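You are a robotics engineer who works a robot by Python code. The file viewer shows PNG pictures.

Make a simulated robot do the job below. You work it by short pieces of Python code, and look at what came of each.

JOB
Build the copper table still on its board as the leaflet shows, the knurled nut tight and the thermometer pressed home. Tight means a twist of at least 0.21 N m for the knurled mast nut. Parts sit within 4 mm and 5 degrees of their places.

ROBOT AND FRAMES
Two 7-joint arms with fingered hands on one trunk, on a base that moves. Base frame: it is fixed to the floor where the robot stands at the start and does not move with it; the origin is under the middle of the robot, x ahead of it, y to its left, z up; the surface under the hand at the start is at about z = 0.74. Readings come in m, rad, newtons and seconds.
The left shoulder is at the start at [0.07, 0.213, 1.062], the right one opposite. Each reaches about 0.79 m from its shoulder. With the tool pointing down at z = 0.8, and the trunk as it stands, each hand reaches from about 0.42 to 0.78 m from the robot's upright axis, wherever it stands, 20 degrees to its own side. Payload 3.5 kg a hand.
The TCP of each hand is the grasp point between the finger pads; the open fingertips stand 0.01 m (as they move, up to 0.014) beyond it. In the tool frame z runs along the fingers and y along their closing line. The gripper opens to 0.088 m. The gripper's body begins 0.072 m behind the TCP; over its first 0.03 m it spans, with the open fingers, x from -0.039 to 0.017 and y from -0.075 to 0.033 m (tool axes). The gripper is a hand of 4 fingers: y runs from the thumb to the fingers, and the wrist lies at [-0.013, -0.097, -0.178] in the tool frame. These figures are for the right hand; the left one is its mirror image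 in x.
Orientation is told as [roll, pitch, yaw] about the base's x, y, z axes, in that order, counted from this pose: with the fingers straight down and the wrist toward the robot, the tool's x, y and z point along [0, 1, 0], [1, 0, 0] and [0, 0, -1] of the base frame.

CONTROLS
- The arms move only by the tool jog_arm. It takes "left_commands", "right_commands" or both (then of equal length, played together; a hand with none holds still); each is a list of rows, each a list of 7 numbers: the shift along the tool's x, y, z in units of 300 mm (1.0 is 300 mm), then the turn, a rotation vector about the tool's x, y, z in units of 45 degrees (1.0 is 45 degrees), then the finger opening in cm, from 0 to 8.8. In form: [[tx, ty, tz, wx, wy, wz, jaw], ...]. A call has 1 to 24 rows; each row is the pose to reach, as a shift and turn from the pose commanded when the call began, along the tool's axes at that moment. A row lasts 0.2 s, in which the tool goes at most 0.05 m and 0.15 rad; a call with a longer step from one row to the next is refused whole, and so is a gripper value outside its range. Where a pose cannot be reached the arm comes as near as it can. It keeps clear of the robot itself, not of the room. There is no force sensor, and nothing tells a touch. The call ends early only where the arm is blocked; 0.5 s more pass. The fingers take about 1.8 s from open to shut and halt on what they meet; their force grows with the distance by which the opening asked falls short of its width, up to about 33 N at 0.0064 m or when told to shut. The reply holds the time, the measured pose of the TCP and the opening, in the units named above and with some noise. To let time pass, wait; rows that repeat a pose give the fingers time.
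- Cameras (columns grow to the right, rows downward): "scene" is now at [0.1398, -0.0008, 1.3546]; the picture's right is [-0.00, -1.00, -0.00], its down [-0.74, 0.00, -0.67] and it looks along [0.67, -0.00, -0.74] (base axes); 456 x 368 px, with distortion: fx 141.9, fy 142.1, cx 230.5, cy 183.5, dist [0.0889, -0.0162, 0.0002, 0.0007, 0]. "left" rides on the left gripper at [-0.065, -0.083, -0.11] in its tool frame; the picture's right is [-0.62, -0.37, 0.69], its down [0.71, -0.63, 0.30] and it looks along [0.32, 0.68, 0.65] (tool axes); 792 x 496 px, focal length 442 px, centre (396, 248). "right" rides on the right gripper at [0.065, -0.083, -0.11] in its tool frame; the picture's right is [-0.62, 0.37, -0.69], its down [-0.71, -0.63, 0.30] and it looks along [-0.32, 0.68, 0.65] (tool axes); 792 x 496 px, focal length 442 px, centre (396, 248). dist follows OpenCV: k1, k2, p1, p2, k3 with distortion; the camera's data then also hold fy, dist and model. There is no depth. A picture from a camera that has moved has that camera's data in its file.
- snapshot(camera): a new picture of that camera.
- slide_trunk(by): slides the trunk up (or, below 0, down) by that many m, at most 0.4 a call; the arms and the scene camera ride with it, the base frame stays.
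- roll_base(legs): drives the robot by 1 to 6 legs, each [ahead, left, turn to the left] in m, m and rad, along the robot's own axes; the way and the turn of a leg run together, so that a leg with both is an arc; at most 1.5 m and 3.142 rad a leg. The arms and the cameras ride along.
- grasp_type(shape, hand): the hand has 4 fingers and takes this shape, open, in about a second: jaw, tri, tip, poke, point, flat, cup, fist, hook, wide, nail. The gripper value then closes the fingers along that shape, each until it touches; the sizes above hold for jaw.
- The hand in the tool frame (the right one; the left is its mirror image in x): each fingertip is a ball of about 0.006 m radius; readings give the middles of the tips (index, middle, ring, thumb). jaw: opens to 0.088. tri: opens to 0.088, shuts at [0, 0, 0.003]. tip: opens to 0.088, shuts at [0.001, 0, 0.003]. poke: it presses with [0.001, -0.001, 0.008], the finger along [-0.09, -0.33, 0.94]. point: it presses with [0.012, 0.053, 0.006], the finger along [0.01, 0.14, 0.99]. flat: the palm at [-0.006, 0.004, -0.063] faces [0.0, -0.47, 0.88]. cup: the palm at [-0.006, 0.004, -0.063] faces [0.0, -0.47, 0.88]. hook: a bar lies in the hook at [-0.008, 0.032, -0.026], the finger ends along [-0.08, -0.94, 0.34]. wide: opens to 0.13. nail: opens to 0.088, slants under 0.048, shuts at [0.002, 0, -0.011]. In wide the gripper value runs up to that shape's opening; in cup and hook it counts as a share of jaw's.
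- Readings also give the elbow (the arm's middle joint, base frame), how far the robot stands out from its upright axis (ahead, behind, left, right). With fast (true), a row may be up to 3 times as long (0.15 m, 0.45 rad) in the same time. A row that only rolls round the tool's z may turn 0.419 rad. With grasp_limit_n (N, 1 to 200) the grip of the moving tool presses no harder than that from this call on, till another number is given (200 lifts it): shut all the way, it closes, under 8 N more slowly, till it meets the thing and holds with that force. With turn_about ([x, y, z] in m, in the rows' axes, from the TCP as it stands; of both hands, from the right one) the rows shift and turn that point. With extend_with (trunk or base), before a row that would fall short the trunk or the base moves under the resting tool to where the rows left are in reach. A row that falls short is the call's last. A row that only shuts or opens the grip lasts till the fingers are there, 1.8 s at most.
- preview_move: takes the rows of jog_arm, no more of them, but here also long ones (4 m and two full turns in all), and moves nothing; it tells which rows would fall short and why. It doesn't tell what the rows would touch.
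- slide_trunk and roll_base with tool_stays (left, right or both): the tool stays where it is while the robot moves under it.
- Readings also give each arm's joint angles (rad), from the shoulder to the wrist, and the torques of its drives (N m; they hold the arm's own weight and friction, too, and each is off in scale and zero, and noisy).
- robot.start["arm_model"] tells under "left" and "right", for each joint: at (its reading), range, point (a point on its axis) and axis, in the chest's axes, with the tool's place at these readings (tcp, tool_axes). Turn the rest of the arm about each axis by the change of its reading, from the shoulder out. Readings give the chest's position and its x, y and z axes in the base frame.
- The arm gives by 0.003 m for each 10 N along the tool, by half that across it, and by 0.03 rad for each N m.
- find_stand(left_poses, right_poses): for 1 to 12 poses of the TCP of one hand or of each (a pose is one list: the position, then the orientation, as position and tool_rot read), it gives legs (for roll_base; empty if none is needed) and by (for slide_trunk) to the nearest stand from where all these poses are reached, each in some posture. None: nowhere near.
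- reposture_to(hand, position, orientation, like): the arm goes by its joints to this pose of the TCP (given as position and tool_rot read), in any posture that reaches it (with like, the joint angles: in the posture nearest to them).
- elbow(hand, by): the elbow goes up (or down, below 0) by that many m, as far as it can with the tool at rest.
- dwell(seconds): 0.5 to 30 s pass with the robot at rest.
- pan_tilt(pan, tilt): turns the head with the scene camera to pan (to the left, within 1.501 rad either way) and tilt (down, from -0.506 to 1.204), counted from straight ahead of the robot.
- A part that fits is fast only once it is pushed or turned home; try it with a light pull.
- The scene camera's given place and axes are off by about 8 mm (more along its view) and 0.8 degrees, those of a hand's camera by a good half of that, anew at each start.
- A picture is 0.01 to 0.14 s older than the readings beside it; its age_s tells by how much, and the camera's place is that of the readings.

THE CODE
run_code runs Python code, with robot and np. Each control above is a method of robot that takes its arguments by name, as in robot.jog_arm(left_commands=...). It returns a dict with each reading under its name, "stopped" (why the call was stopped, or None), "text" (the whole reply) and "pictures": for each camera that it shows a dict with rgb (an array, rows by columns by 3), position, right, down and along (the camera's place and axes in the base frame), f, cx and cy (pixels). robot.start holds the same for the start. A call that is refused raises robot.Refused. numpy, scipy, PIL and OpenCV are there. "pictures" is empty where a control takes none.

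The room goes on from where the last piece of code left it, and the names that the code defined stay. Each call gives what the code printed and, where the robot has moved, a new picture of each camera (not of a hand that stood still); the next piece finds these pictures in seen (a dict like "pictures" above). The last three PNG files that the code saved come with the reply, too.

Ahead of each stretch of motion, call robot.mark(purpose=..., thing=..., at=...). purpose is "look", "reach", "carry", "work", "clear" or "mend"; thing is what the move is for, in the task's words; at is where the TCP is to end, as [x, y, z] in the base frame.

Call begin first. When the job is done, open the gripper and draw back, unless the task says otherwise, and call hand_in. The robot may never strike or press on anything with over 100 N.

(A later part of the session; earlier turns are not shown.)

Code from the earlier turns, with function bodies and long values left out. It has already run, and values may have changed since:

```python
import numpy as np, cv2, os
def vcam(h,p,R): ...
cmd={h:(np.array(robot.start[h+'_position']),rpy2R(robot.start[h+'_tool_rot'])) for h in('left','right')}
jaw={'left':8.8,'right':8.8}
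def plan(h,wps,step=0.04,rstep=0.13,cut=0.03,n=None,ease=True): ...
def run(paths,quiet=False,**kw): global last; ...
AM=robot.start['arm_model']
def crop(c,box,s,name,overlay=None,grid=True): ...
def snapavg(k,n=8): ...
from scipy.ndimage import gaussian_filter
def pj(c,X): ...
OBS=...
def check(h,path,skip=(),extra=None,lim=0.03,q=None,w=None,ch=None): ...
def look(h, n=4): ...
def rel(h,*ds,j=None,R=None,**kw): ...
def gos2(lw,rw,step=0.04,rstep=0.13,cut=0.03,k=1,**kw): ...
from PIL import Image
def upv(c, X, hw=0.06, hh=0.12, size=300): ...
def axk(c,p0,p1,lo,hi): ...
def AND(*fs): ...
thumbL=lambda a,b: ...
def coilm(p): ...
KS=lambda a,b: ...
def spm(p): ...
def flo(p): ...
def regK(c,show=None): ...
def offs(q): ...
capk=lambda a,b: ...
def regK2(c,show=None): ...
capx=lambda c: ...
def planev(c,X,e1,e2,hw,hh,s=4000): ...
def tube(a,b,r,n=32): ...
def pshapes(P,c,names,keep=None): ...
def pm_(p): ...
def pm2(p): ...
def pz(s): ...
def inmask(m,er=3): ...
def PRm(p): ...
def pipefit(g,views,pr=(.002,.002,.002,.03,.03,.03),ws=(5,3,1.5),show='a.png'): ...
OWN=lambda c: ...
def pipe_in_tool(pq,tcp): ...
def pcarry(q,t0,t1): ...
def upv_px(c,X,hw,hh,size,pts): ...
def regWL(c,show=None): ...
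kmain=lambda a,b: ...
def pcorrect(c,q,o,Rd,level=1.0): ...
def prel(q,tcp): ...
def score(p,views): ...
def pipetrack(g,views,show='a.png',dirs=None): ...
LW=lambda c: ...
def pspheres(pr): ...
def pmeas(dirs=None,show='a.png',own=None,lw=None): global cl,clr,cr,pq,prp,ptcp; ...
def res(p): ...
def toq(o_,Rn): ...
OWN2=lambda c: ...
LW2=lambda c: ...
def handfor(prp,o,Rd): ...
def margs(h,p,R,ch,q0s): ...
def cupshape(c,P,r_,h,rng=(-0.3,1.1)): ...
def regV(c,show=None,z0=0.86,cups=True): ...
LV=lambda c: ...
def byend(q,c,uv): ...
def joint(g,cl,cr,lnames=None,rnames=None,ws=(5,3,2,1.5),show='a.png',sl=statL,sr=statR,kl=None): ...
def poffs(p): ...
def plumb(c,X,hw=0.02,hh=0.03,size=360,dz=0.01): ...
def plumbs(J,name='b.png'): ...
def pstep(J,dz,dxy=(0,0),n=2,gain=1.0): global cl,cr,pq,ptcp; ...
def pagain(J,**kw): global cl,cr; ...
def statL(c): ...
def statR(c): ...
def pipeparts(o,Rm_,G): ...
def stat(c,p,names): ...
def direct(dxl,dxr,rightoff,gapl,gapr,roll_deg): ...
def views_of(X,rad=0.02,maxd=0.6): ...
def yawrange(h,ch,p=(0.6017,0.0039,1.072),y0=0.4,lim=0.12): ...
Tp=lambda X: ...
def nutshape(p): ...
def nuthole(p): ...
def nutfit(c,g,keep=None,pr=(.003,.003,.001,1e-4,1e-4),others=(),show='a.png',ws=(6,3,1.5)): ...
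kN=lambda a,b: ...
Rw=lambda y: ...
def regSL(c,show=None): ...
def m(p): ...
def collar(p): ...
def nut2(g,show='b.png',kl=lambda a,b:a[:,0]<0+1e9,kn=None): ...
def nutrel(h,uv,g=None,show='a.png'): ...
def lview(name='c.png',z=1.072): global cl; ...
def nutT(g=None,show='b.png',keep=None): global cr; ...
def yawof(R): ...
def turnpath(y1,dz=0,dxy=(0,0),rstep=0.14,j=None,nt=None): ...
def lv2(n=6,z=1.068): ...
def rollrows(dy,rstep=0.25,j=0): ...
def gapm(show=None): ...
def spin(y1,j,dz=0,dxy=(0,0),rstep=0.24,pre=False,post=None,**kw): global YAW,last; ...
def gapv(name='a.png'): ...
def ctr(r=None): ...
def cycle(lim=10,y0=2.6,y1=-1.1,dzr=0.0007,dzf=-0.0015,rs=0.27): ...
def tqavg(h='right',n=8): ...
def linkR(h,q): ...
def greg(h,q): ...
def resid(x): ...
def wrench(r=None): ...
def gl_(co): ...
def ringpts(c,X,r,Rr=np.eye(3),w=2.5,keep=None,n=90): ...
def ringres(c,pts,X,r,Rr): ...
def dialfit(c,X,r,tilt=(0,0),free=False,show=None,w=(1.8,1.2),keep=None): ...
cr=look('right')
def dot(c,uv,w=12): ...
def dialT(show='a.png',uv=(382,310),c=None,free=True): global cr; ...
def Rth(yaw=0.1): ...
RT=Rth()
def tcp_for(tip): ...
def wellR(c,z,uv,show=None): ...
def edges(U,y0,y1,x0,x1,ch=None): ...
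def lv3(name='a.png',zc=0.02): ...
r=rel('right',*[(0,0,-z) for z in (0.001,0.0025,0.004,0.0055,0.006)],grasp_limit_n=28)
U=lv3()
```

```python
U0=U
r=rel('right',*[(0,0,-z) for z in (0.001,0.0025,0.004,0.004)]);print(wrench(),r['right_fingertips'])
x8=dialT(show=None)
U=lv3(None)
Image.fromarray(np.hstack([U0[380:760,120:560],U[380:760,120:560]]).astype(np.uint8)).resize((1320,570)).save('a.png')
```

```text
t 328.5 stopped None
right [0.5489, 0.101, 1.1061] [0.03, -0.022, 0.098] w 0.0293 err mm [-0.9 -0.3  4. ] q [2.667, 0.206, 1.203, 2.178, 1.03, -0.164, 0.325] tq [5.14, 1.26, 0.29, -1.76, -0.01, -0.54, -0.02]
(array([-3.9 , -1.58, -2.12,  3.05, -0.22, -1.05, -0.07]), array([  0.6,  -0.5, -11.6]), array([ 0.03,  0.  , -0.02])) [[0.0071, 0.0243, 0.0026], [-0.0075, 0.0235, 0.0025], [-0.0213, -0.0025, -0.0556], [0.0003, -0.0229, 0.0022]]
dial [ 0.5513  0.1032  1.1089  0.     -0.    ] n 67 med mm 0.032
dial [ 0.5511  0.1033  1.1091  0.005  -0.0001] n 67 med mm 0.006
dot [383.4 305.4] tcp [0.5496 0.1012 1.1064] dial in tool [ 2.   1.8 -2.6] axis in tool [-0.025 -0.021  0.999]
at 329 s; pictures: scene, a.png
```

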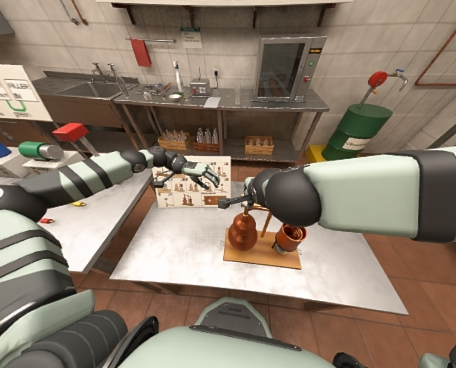

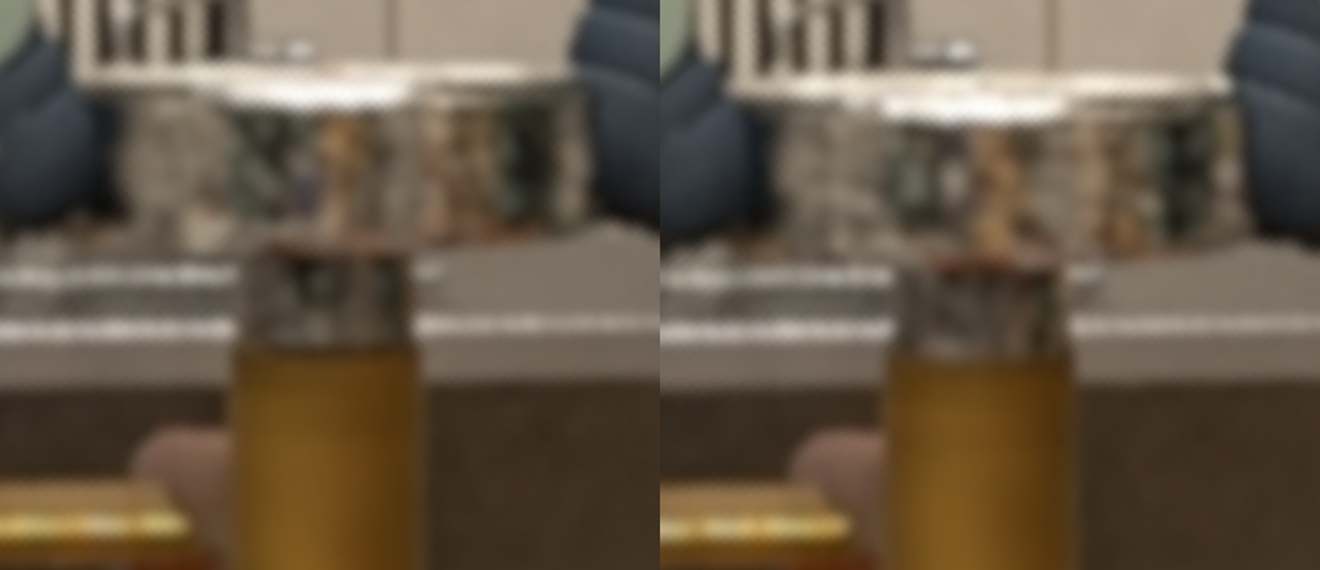

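```python
U1=U
r=rel('right',*[(0,0,-z) for z in (0.0015,0.003,0.0035)]);print(wrench(),r['right_fingertips'])
x9=dialT(show=None)
U=lv3(None)
Image.fromarray(np.hstack([U1[380:875,120:560],U[380:875,120:560]]).astype(np.uint8)).resize((1320,742)).save('a.png')
def zprof(U):
    g=U.mean(2);top=400+g[400:470,320:370].mean(1).argmax();b=(U[...,0]-U[...,2])[580:650,310:370].mean(1);j=580+np.gradient(gaussian_filter(b,1.5)).argmax()
    rr_=(U[...,0]-U[...,1])[830:875,310:370].mean(1);k=830+np.gradient(gaussian_filter(rr_,1.5)).argmax();return top,j,k,k-top
print([zprof(u) for u in (U0,U1,U)])
```

```text
t 329.5 stopped None
right [0.549, 0.1015, 1.1071] [0.032, -0.026, 0.096] w 0.0299 err mm [-0.8  0.2  8.5] q [2.663, 0.206, 1.201, 2.183, 1.028, -0.154, 0.33] tq [2.09, -0.79, -0.99, -0.16, -0.3, -1.4, -0.16]
(array([-6.93, -3.68, -3.49,  4.54, -0.5 , -1.93, -0.21]), array([  1.8,   0.1, -20.5]), array([-0.02,  0.03,  0.04])) [[0.0071, 0.0243, 0.0026], [-0.0076, 0.0217, 0.0025], [-0.0213, -0.0025, -0.0556], [0.0003, -0.0229, 0.0022]]
dial [ 0.5509  0.1036  1.1096  0.     -0.    ] n 66 med mm 0.004
dial [ 0.551   0.1036  1.1095 -0.0004 -0.0019] n 63 med mm 0.01
dot [384.8 304.8] tcp [0.5494 0.1015 1.1061] dial in tool [ 2.1  1.8 -3.3] axis in tool [-0.033 -0.026  0.999]
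[(np.int64(441), np.int64(617), np.int64(861), np.int64(420)), (np.int64(451), np.int64(622), np.int64(863), np.int64(412)), (np.int64(455), np.int64(623), np.int64(866), np.int64(411))]
at 330 s; pictures: scene, a.png
```

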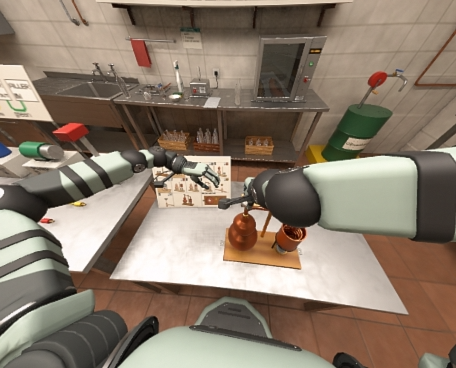

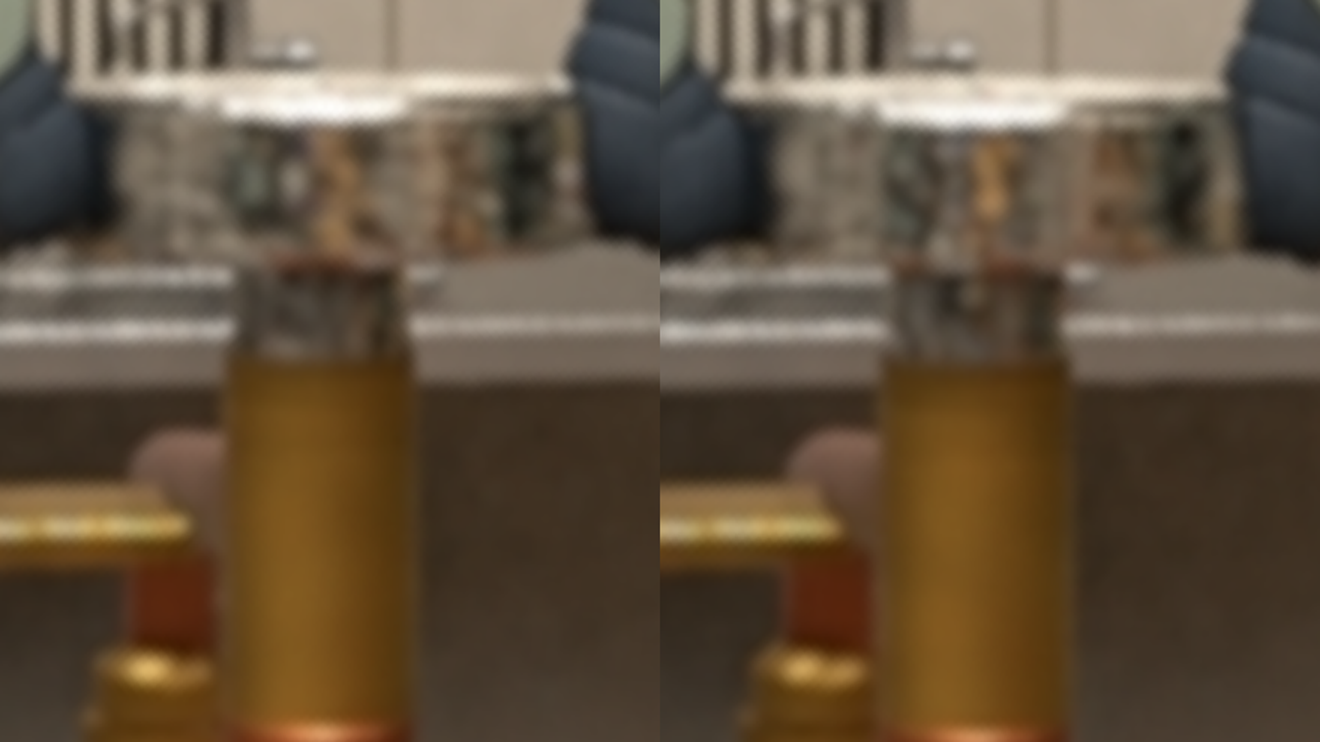

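```python
OBS['thermo']=(0.551,0.1036,0,0.0205,1.096,1.1095)
pc=cmd['right'][0]+np.array([0.001,0.0005,0.007]);print(pc)
sv_=(cmd['right'],jaw['right']);cmd['right']=(pc,RT);jaw['right']=5.4
wr=[(pc+[0,0,0.04],RT,5.6),([0.53,-0.05,1.18],Rw(0.5),6.0),([0.52,-0.27,1.14],Rw(0.9),6.5)]
pth=plan('right',wr,cut=0.02);check('right',pth,lim=0.06)
cmd['right'],jaw['right']=sv_
wl=[(cmd['left'][0]+[-0.02,0.07,0.0],None,5.0)]
check('left',plan('left',wl),lim=0.12)
vc=vcam('right',np.array([0.52,-0.27,1.14]),Rw(0.9));print(pj(vc,np.array([[0.55,0.104,1.11],[0.55,0.104,0.76],[0.557,-0.081,1.02],[0.557,-0.081,0.76]])).round())
for yy in (1.2,1.5):
    vc=vcam('right',np.array([0.52,-0.27,1.14]),Rw(yy));print(pj(vc,np.array([[0.55,0.104,1.11],[0.55,0.104,0.76],[0.557,-0.081,1.02],[0.557,-0.081,0.76]])).round())
```

```text
[0.5508 0.1018 1.1056]
rows 12 ik err 0.0181 limit margin 0.01 q end [ 2.96  1.29  0.75  1.72  1.46 -0.71 -1.95] [('thermo', 12, 'thumb', 0), ('well', 35, 'thumb', 0), ('pipe0', 49, 'thumb', 0), ('pipe1', 52, 'thumb', 0), ('pipe2', 55, 'thumb', 0), ('pipe3', 59, 'thumb', 0)]
rows 2 ik err 0.0 limit margin 0.83 q end [ 2.07  1.11  0.97  1.62  0.21 -1.18 -1.83] []
[[ 338. -187.]
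 [ 165.   83.]
 [ 283.   98.]
 [ 159.  223.]]
[[442. -62.]
 [248. 132.]
 [345. 146.]
 [208. 247.]]
[[514.  44.]
 [309. 187.]
 [392. 200.]
 [244. 280.]]
at 330 s; pictures: none, as the robot has not moved
```

```python
sv_=(cmd['right'],jaw['right']);cmd['right']=(pc,RT);jaw['right']=5.4
wr=[(pc+[0,0,0.045],RT,5.6),([0.58,-0.06,1.17],Rw(0.35),6.0),([0.62,-0.29,1.12],Rw(0.6),6.5)]
pth=plan('right',wr,cut=0.02);q_=check('right',pth,lim=0.06)
cmd['right'],jaw['right']=sv_
mg=min(min(q_[i]-AM['right']['range'][i][0],AM['right']['range'][i][1]-q_[i]) for i in range(7));print(mg)
robot.mark(purpose='clear',thing='thermometer',at=[0.62,-0.29,1.12])
p1_=cmd['right'][0]
r=run({'right':[(p1_+[0,0,0.003],RT,0),(p1_+[0,0,0.0065],RT,0),(p1_+[0,0,0.0065],RT,0),(p1_+[0,0,0.0065],RT,5.4)]});print(wrench(),r['right_fingertips'])
U2=lv3(None);print(zprof(U2))
Image.fromarray(np.hstack([U[380:875,120:560],U2[380:875,120:560]]).astype(np.uint8)).resize((1320,742)).save('a.png')
```

```text
rows 13 ik err 0.0 limit margin 0.2 q end [ 2.74  1.16  0.72  1.54  1.17 -0.57 -1.71] [('thermo', 11, 'thumb', 0), ('well', 34, 'thumb', 0), ('pipe0', 49, 'thumb', 0), ('pipe1', 51, 'thumb', 0), ('pipe2', 54, 'thumb', 0), ('pipe3', 58, 'thumb', 0)]
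0.22535371610497945
t 331.5 stopped None
right [0.5485, 0.1012, 1.1046] [0.028, -0.017, 0.099] w 0.055 err mm [-1.3 -0.1 -0.5] q [2.669, 0.202, 1.204, 2.187, 1.028, -0.166, 0.333] tq [8.72, 2.9, 2.2, -4.78, 0.2, 0.4, 0.06]
(array([-0.32,  0.08, -0.06,  0.19, -0.03, -0.08,  0.01]), array([-0.1, -0. , -0.6]), array([ 0.01,  0.01, -0.01])) [[0.0072, 0.0343, 0.0034], [-0.0075, 0.0337, 0.0025], [-0.0214, -0.0061, -0.047], [-0.0003, -0.0348, 0.0016]]
(np.int64(447), np.int64(618), np.int64(860), np.int64(413))
at 332 s; pictures: scene, right, a.png
```

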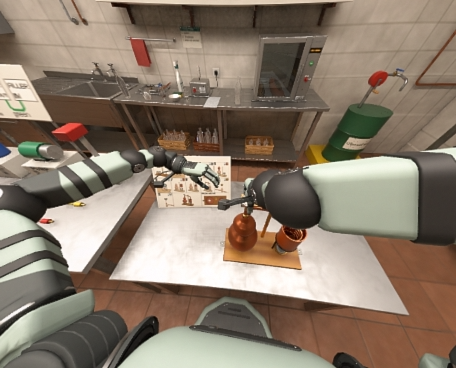

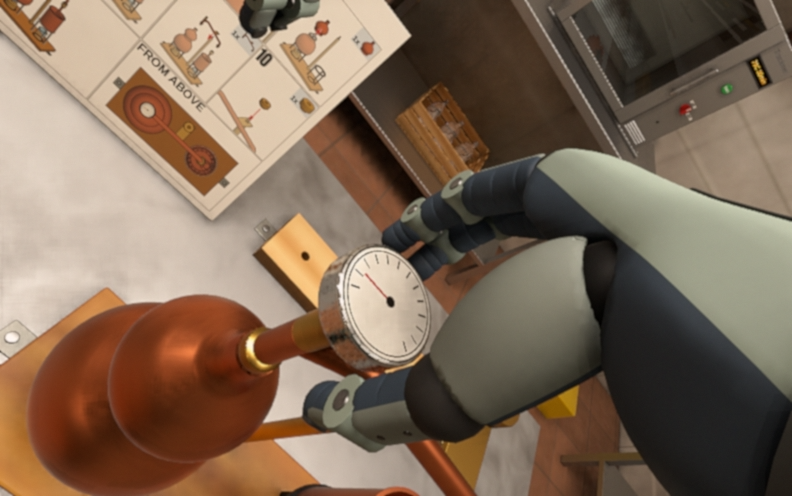

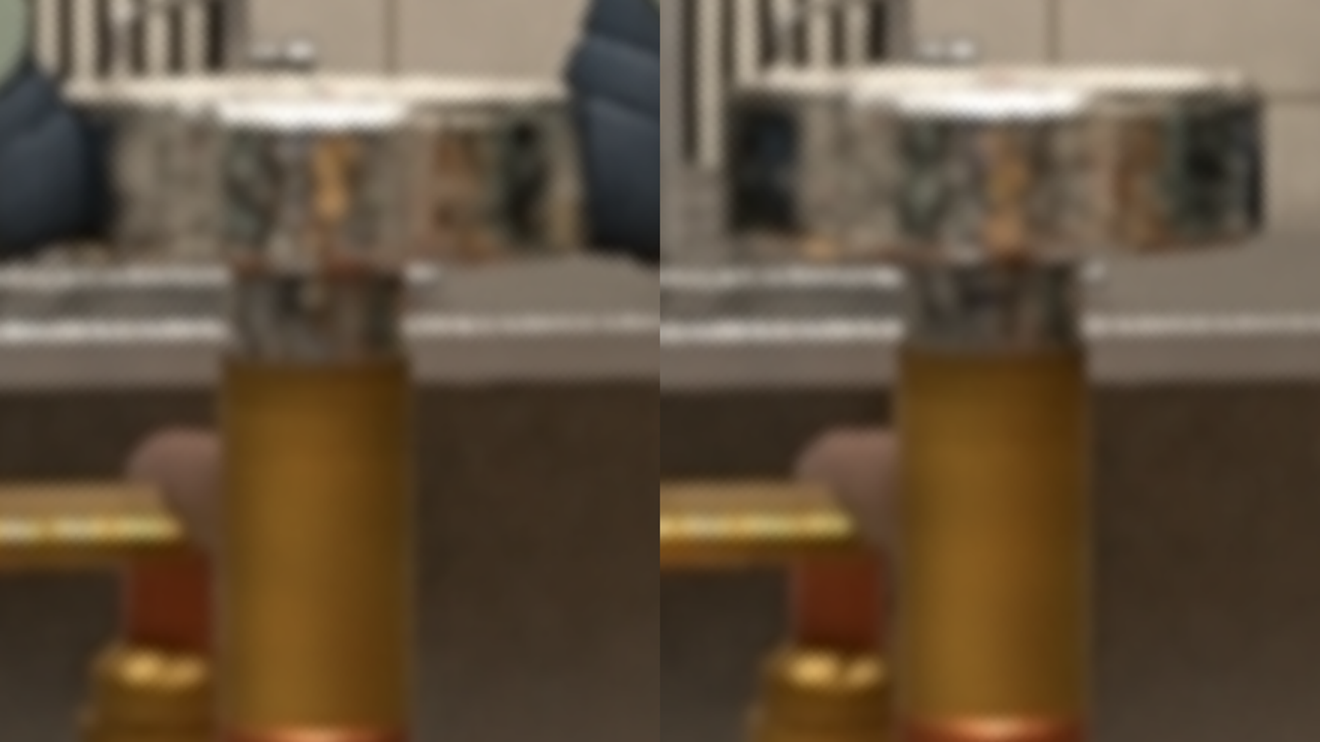

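```python
pc=cmd['right'][0]
wr=[(pc+[0.001,0.001,0.05],RT,5.8),([0.58,-0.06,1.17],Rw(0.35),6.2),([0.62,-0.29,1.12],Rw(0.6),6.5)]
wl=[(cmd['left'][0]+[-0.02,0.08,0.0],None,5.0)]
r=gos2(wl,wr,cut=0.02)
cl=look('left');cr=look('right');cs=snapavg('scene',6)
Image.fromarray(upv(cl,[0.56,0.05,0.94],0.16,0.21,760)).save('a.png')
Image.fromarray(cv2.resize(cs['rgb'][150:300,170:340],None,fx=6,fy=6,interpolation=cv2.INTER_CUBIC)).save('b.png')
```

```text
t 335.4 stopped None
left [0.6038, 0.3153, 1.0725] [0.004, -0.599, -1.652] w 0.0497 err mm [-1.2  0.3 -2.5] q [2.11, 1.138, 0.929, 1.632, 0.218, -1.199, -1.857] tq [9.92, -5.09, 6.34, -1.55, -0.89, -0.35, 0.06]
right [0.6192, -0.2918, 1.1202] [0.002, 0.0, 0.599] w 0.0642 err mm [-0.8 -1.8  0.2] q [2.735, 1.189, 0.77, 1.56, 1.223, -0.545, -1.716] tq [9.26, -10.06, 5.28, -1.98, -0.95, -0.12, 0.07]
at 335 s; pictures: scene, right, left, a.png, b.png
```

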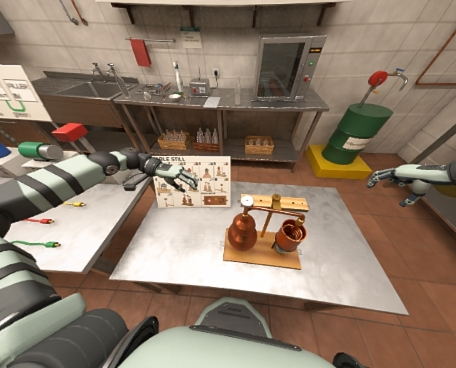

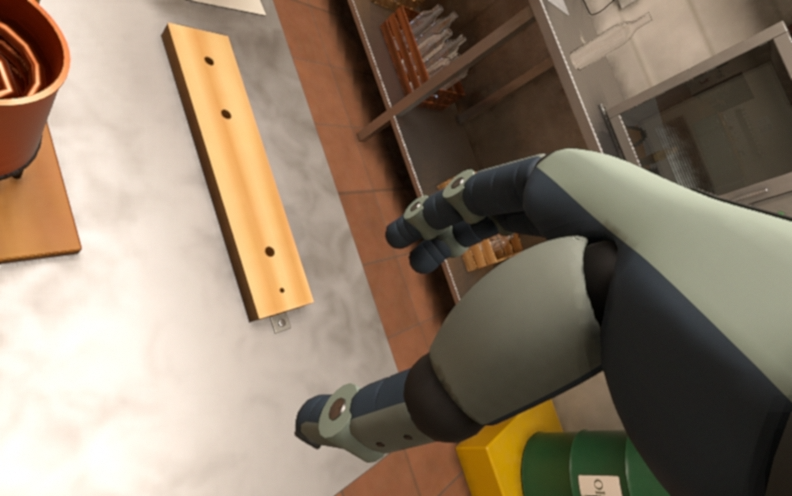

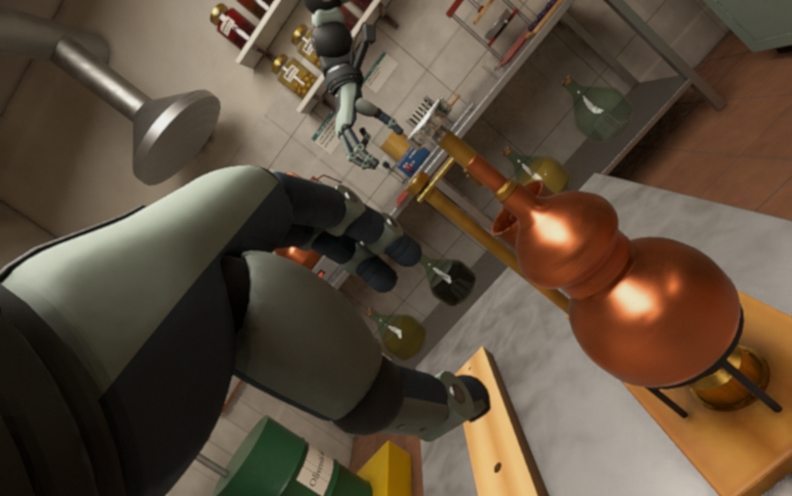

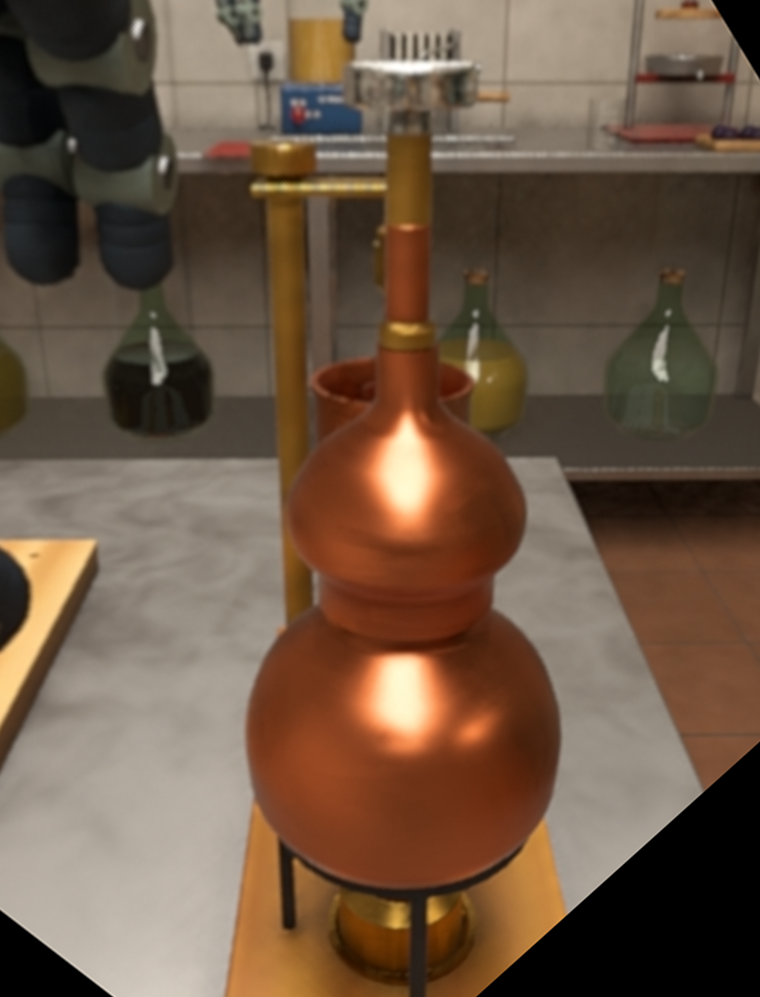

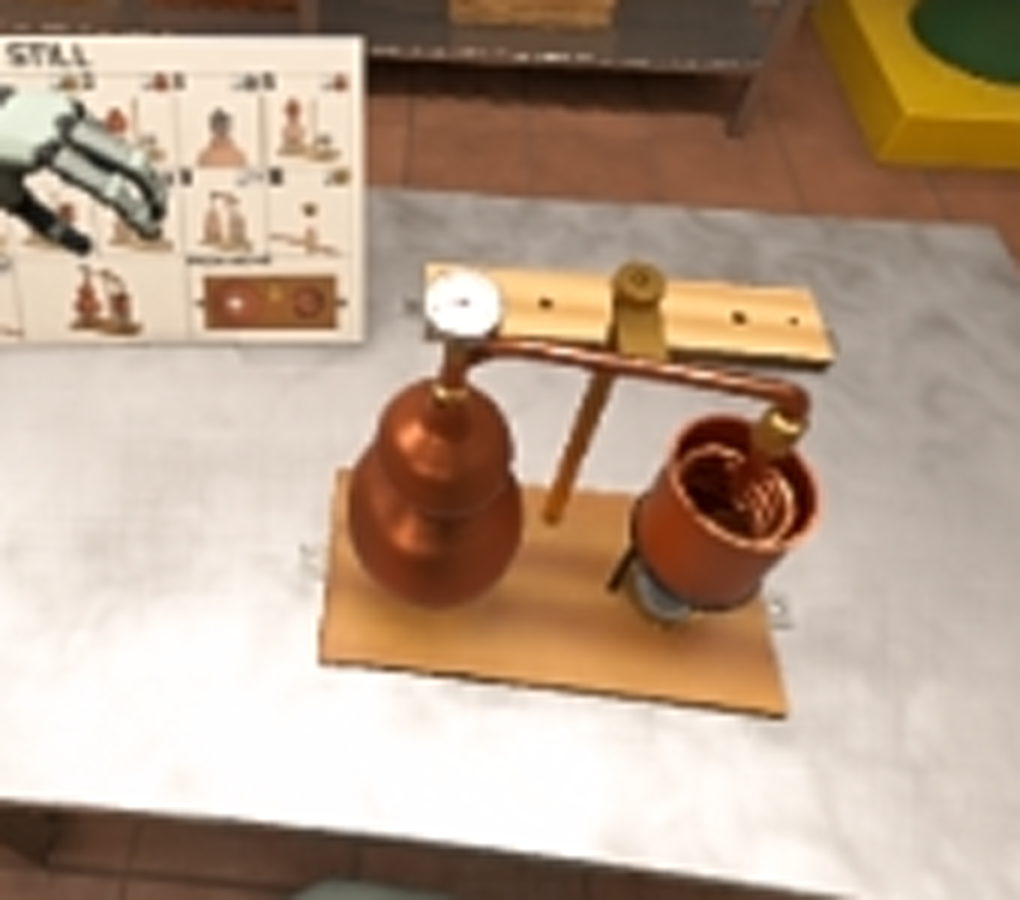

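Request:
hand_in()

```text
Handed in.
```

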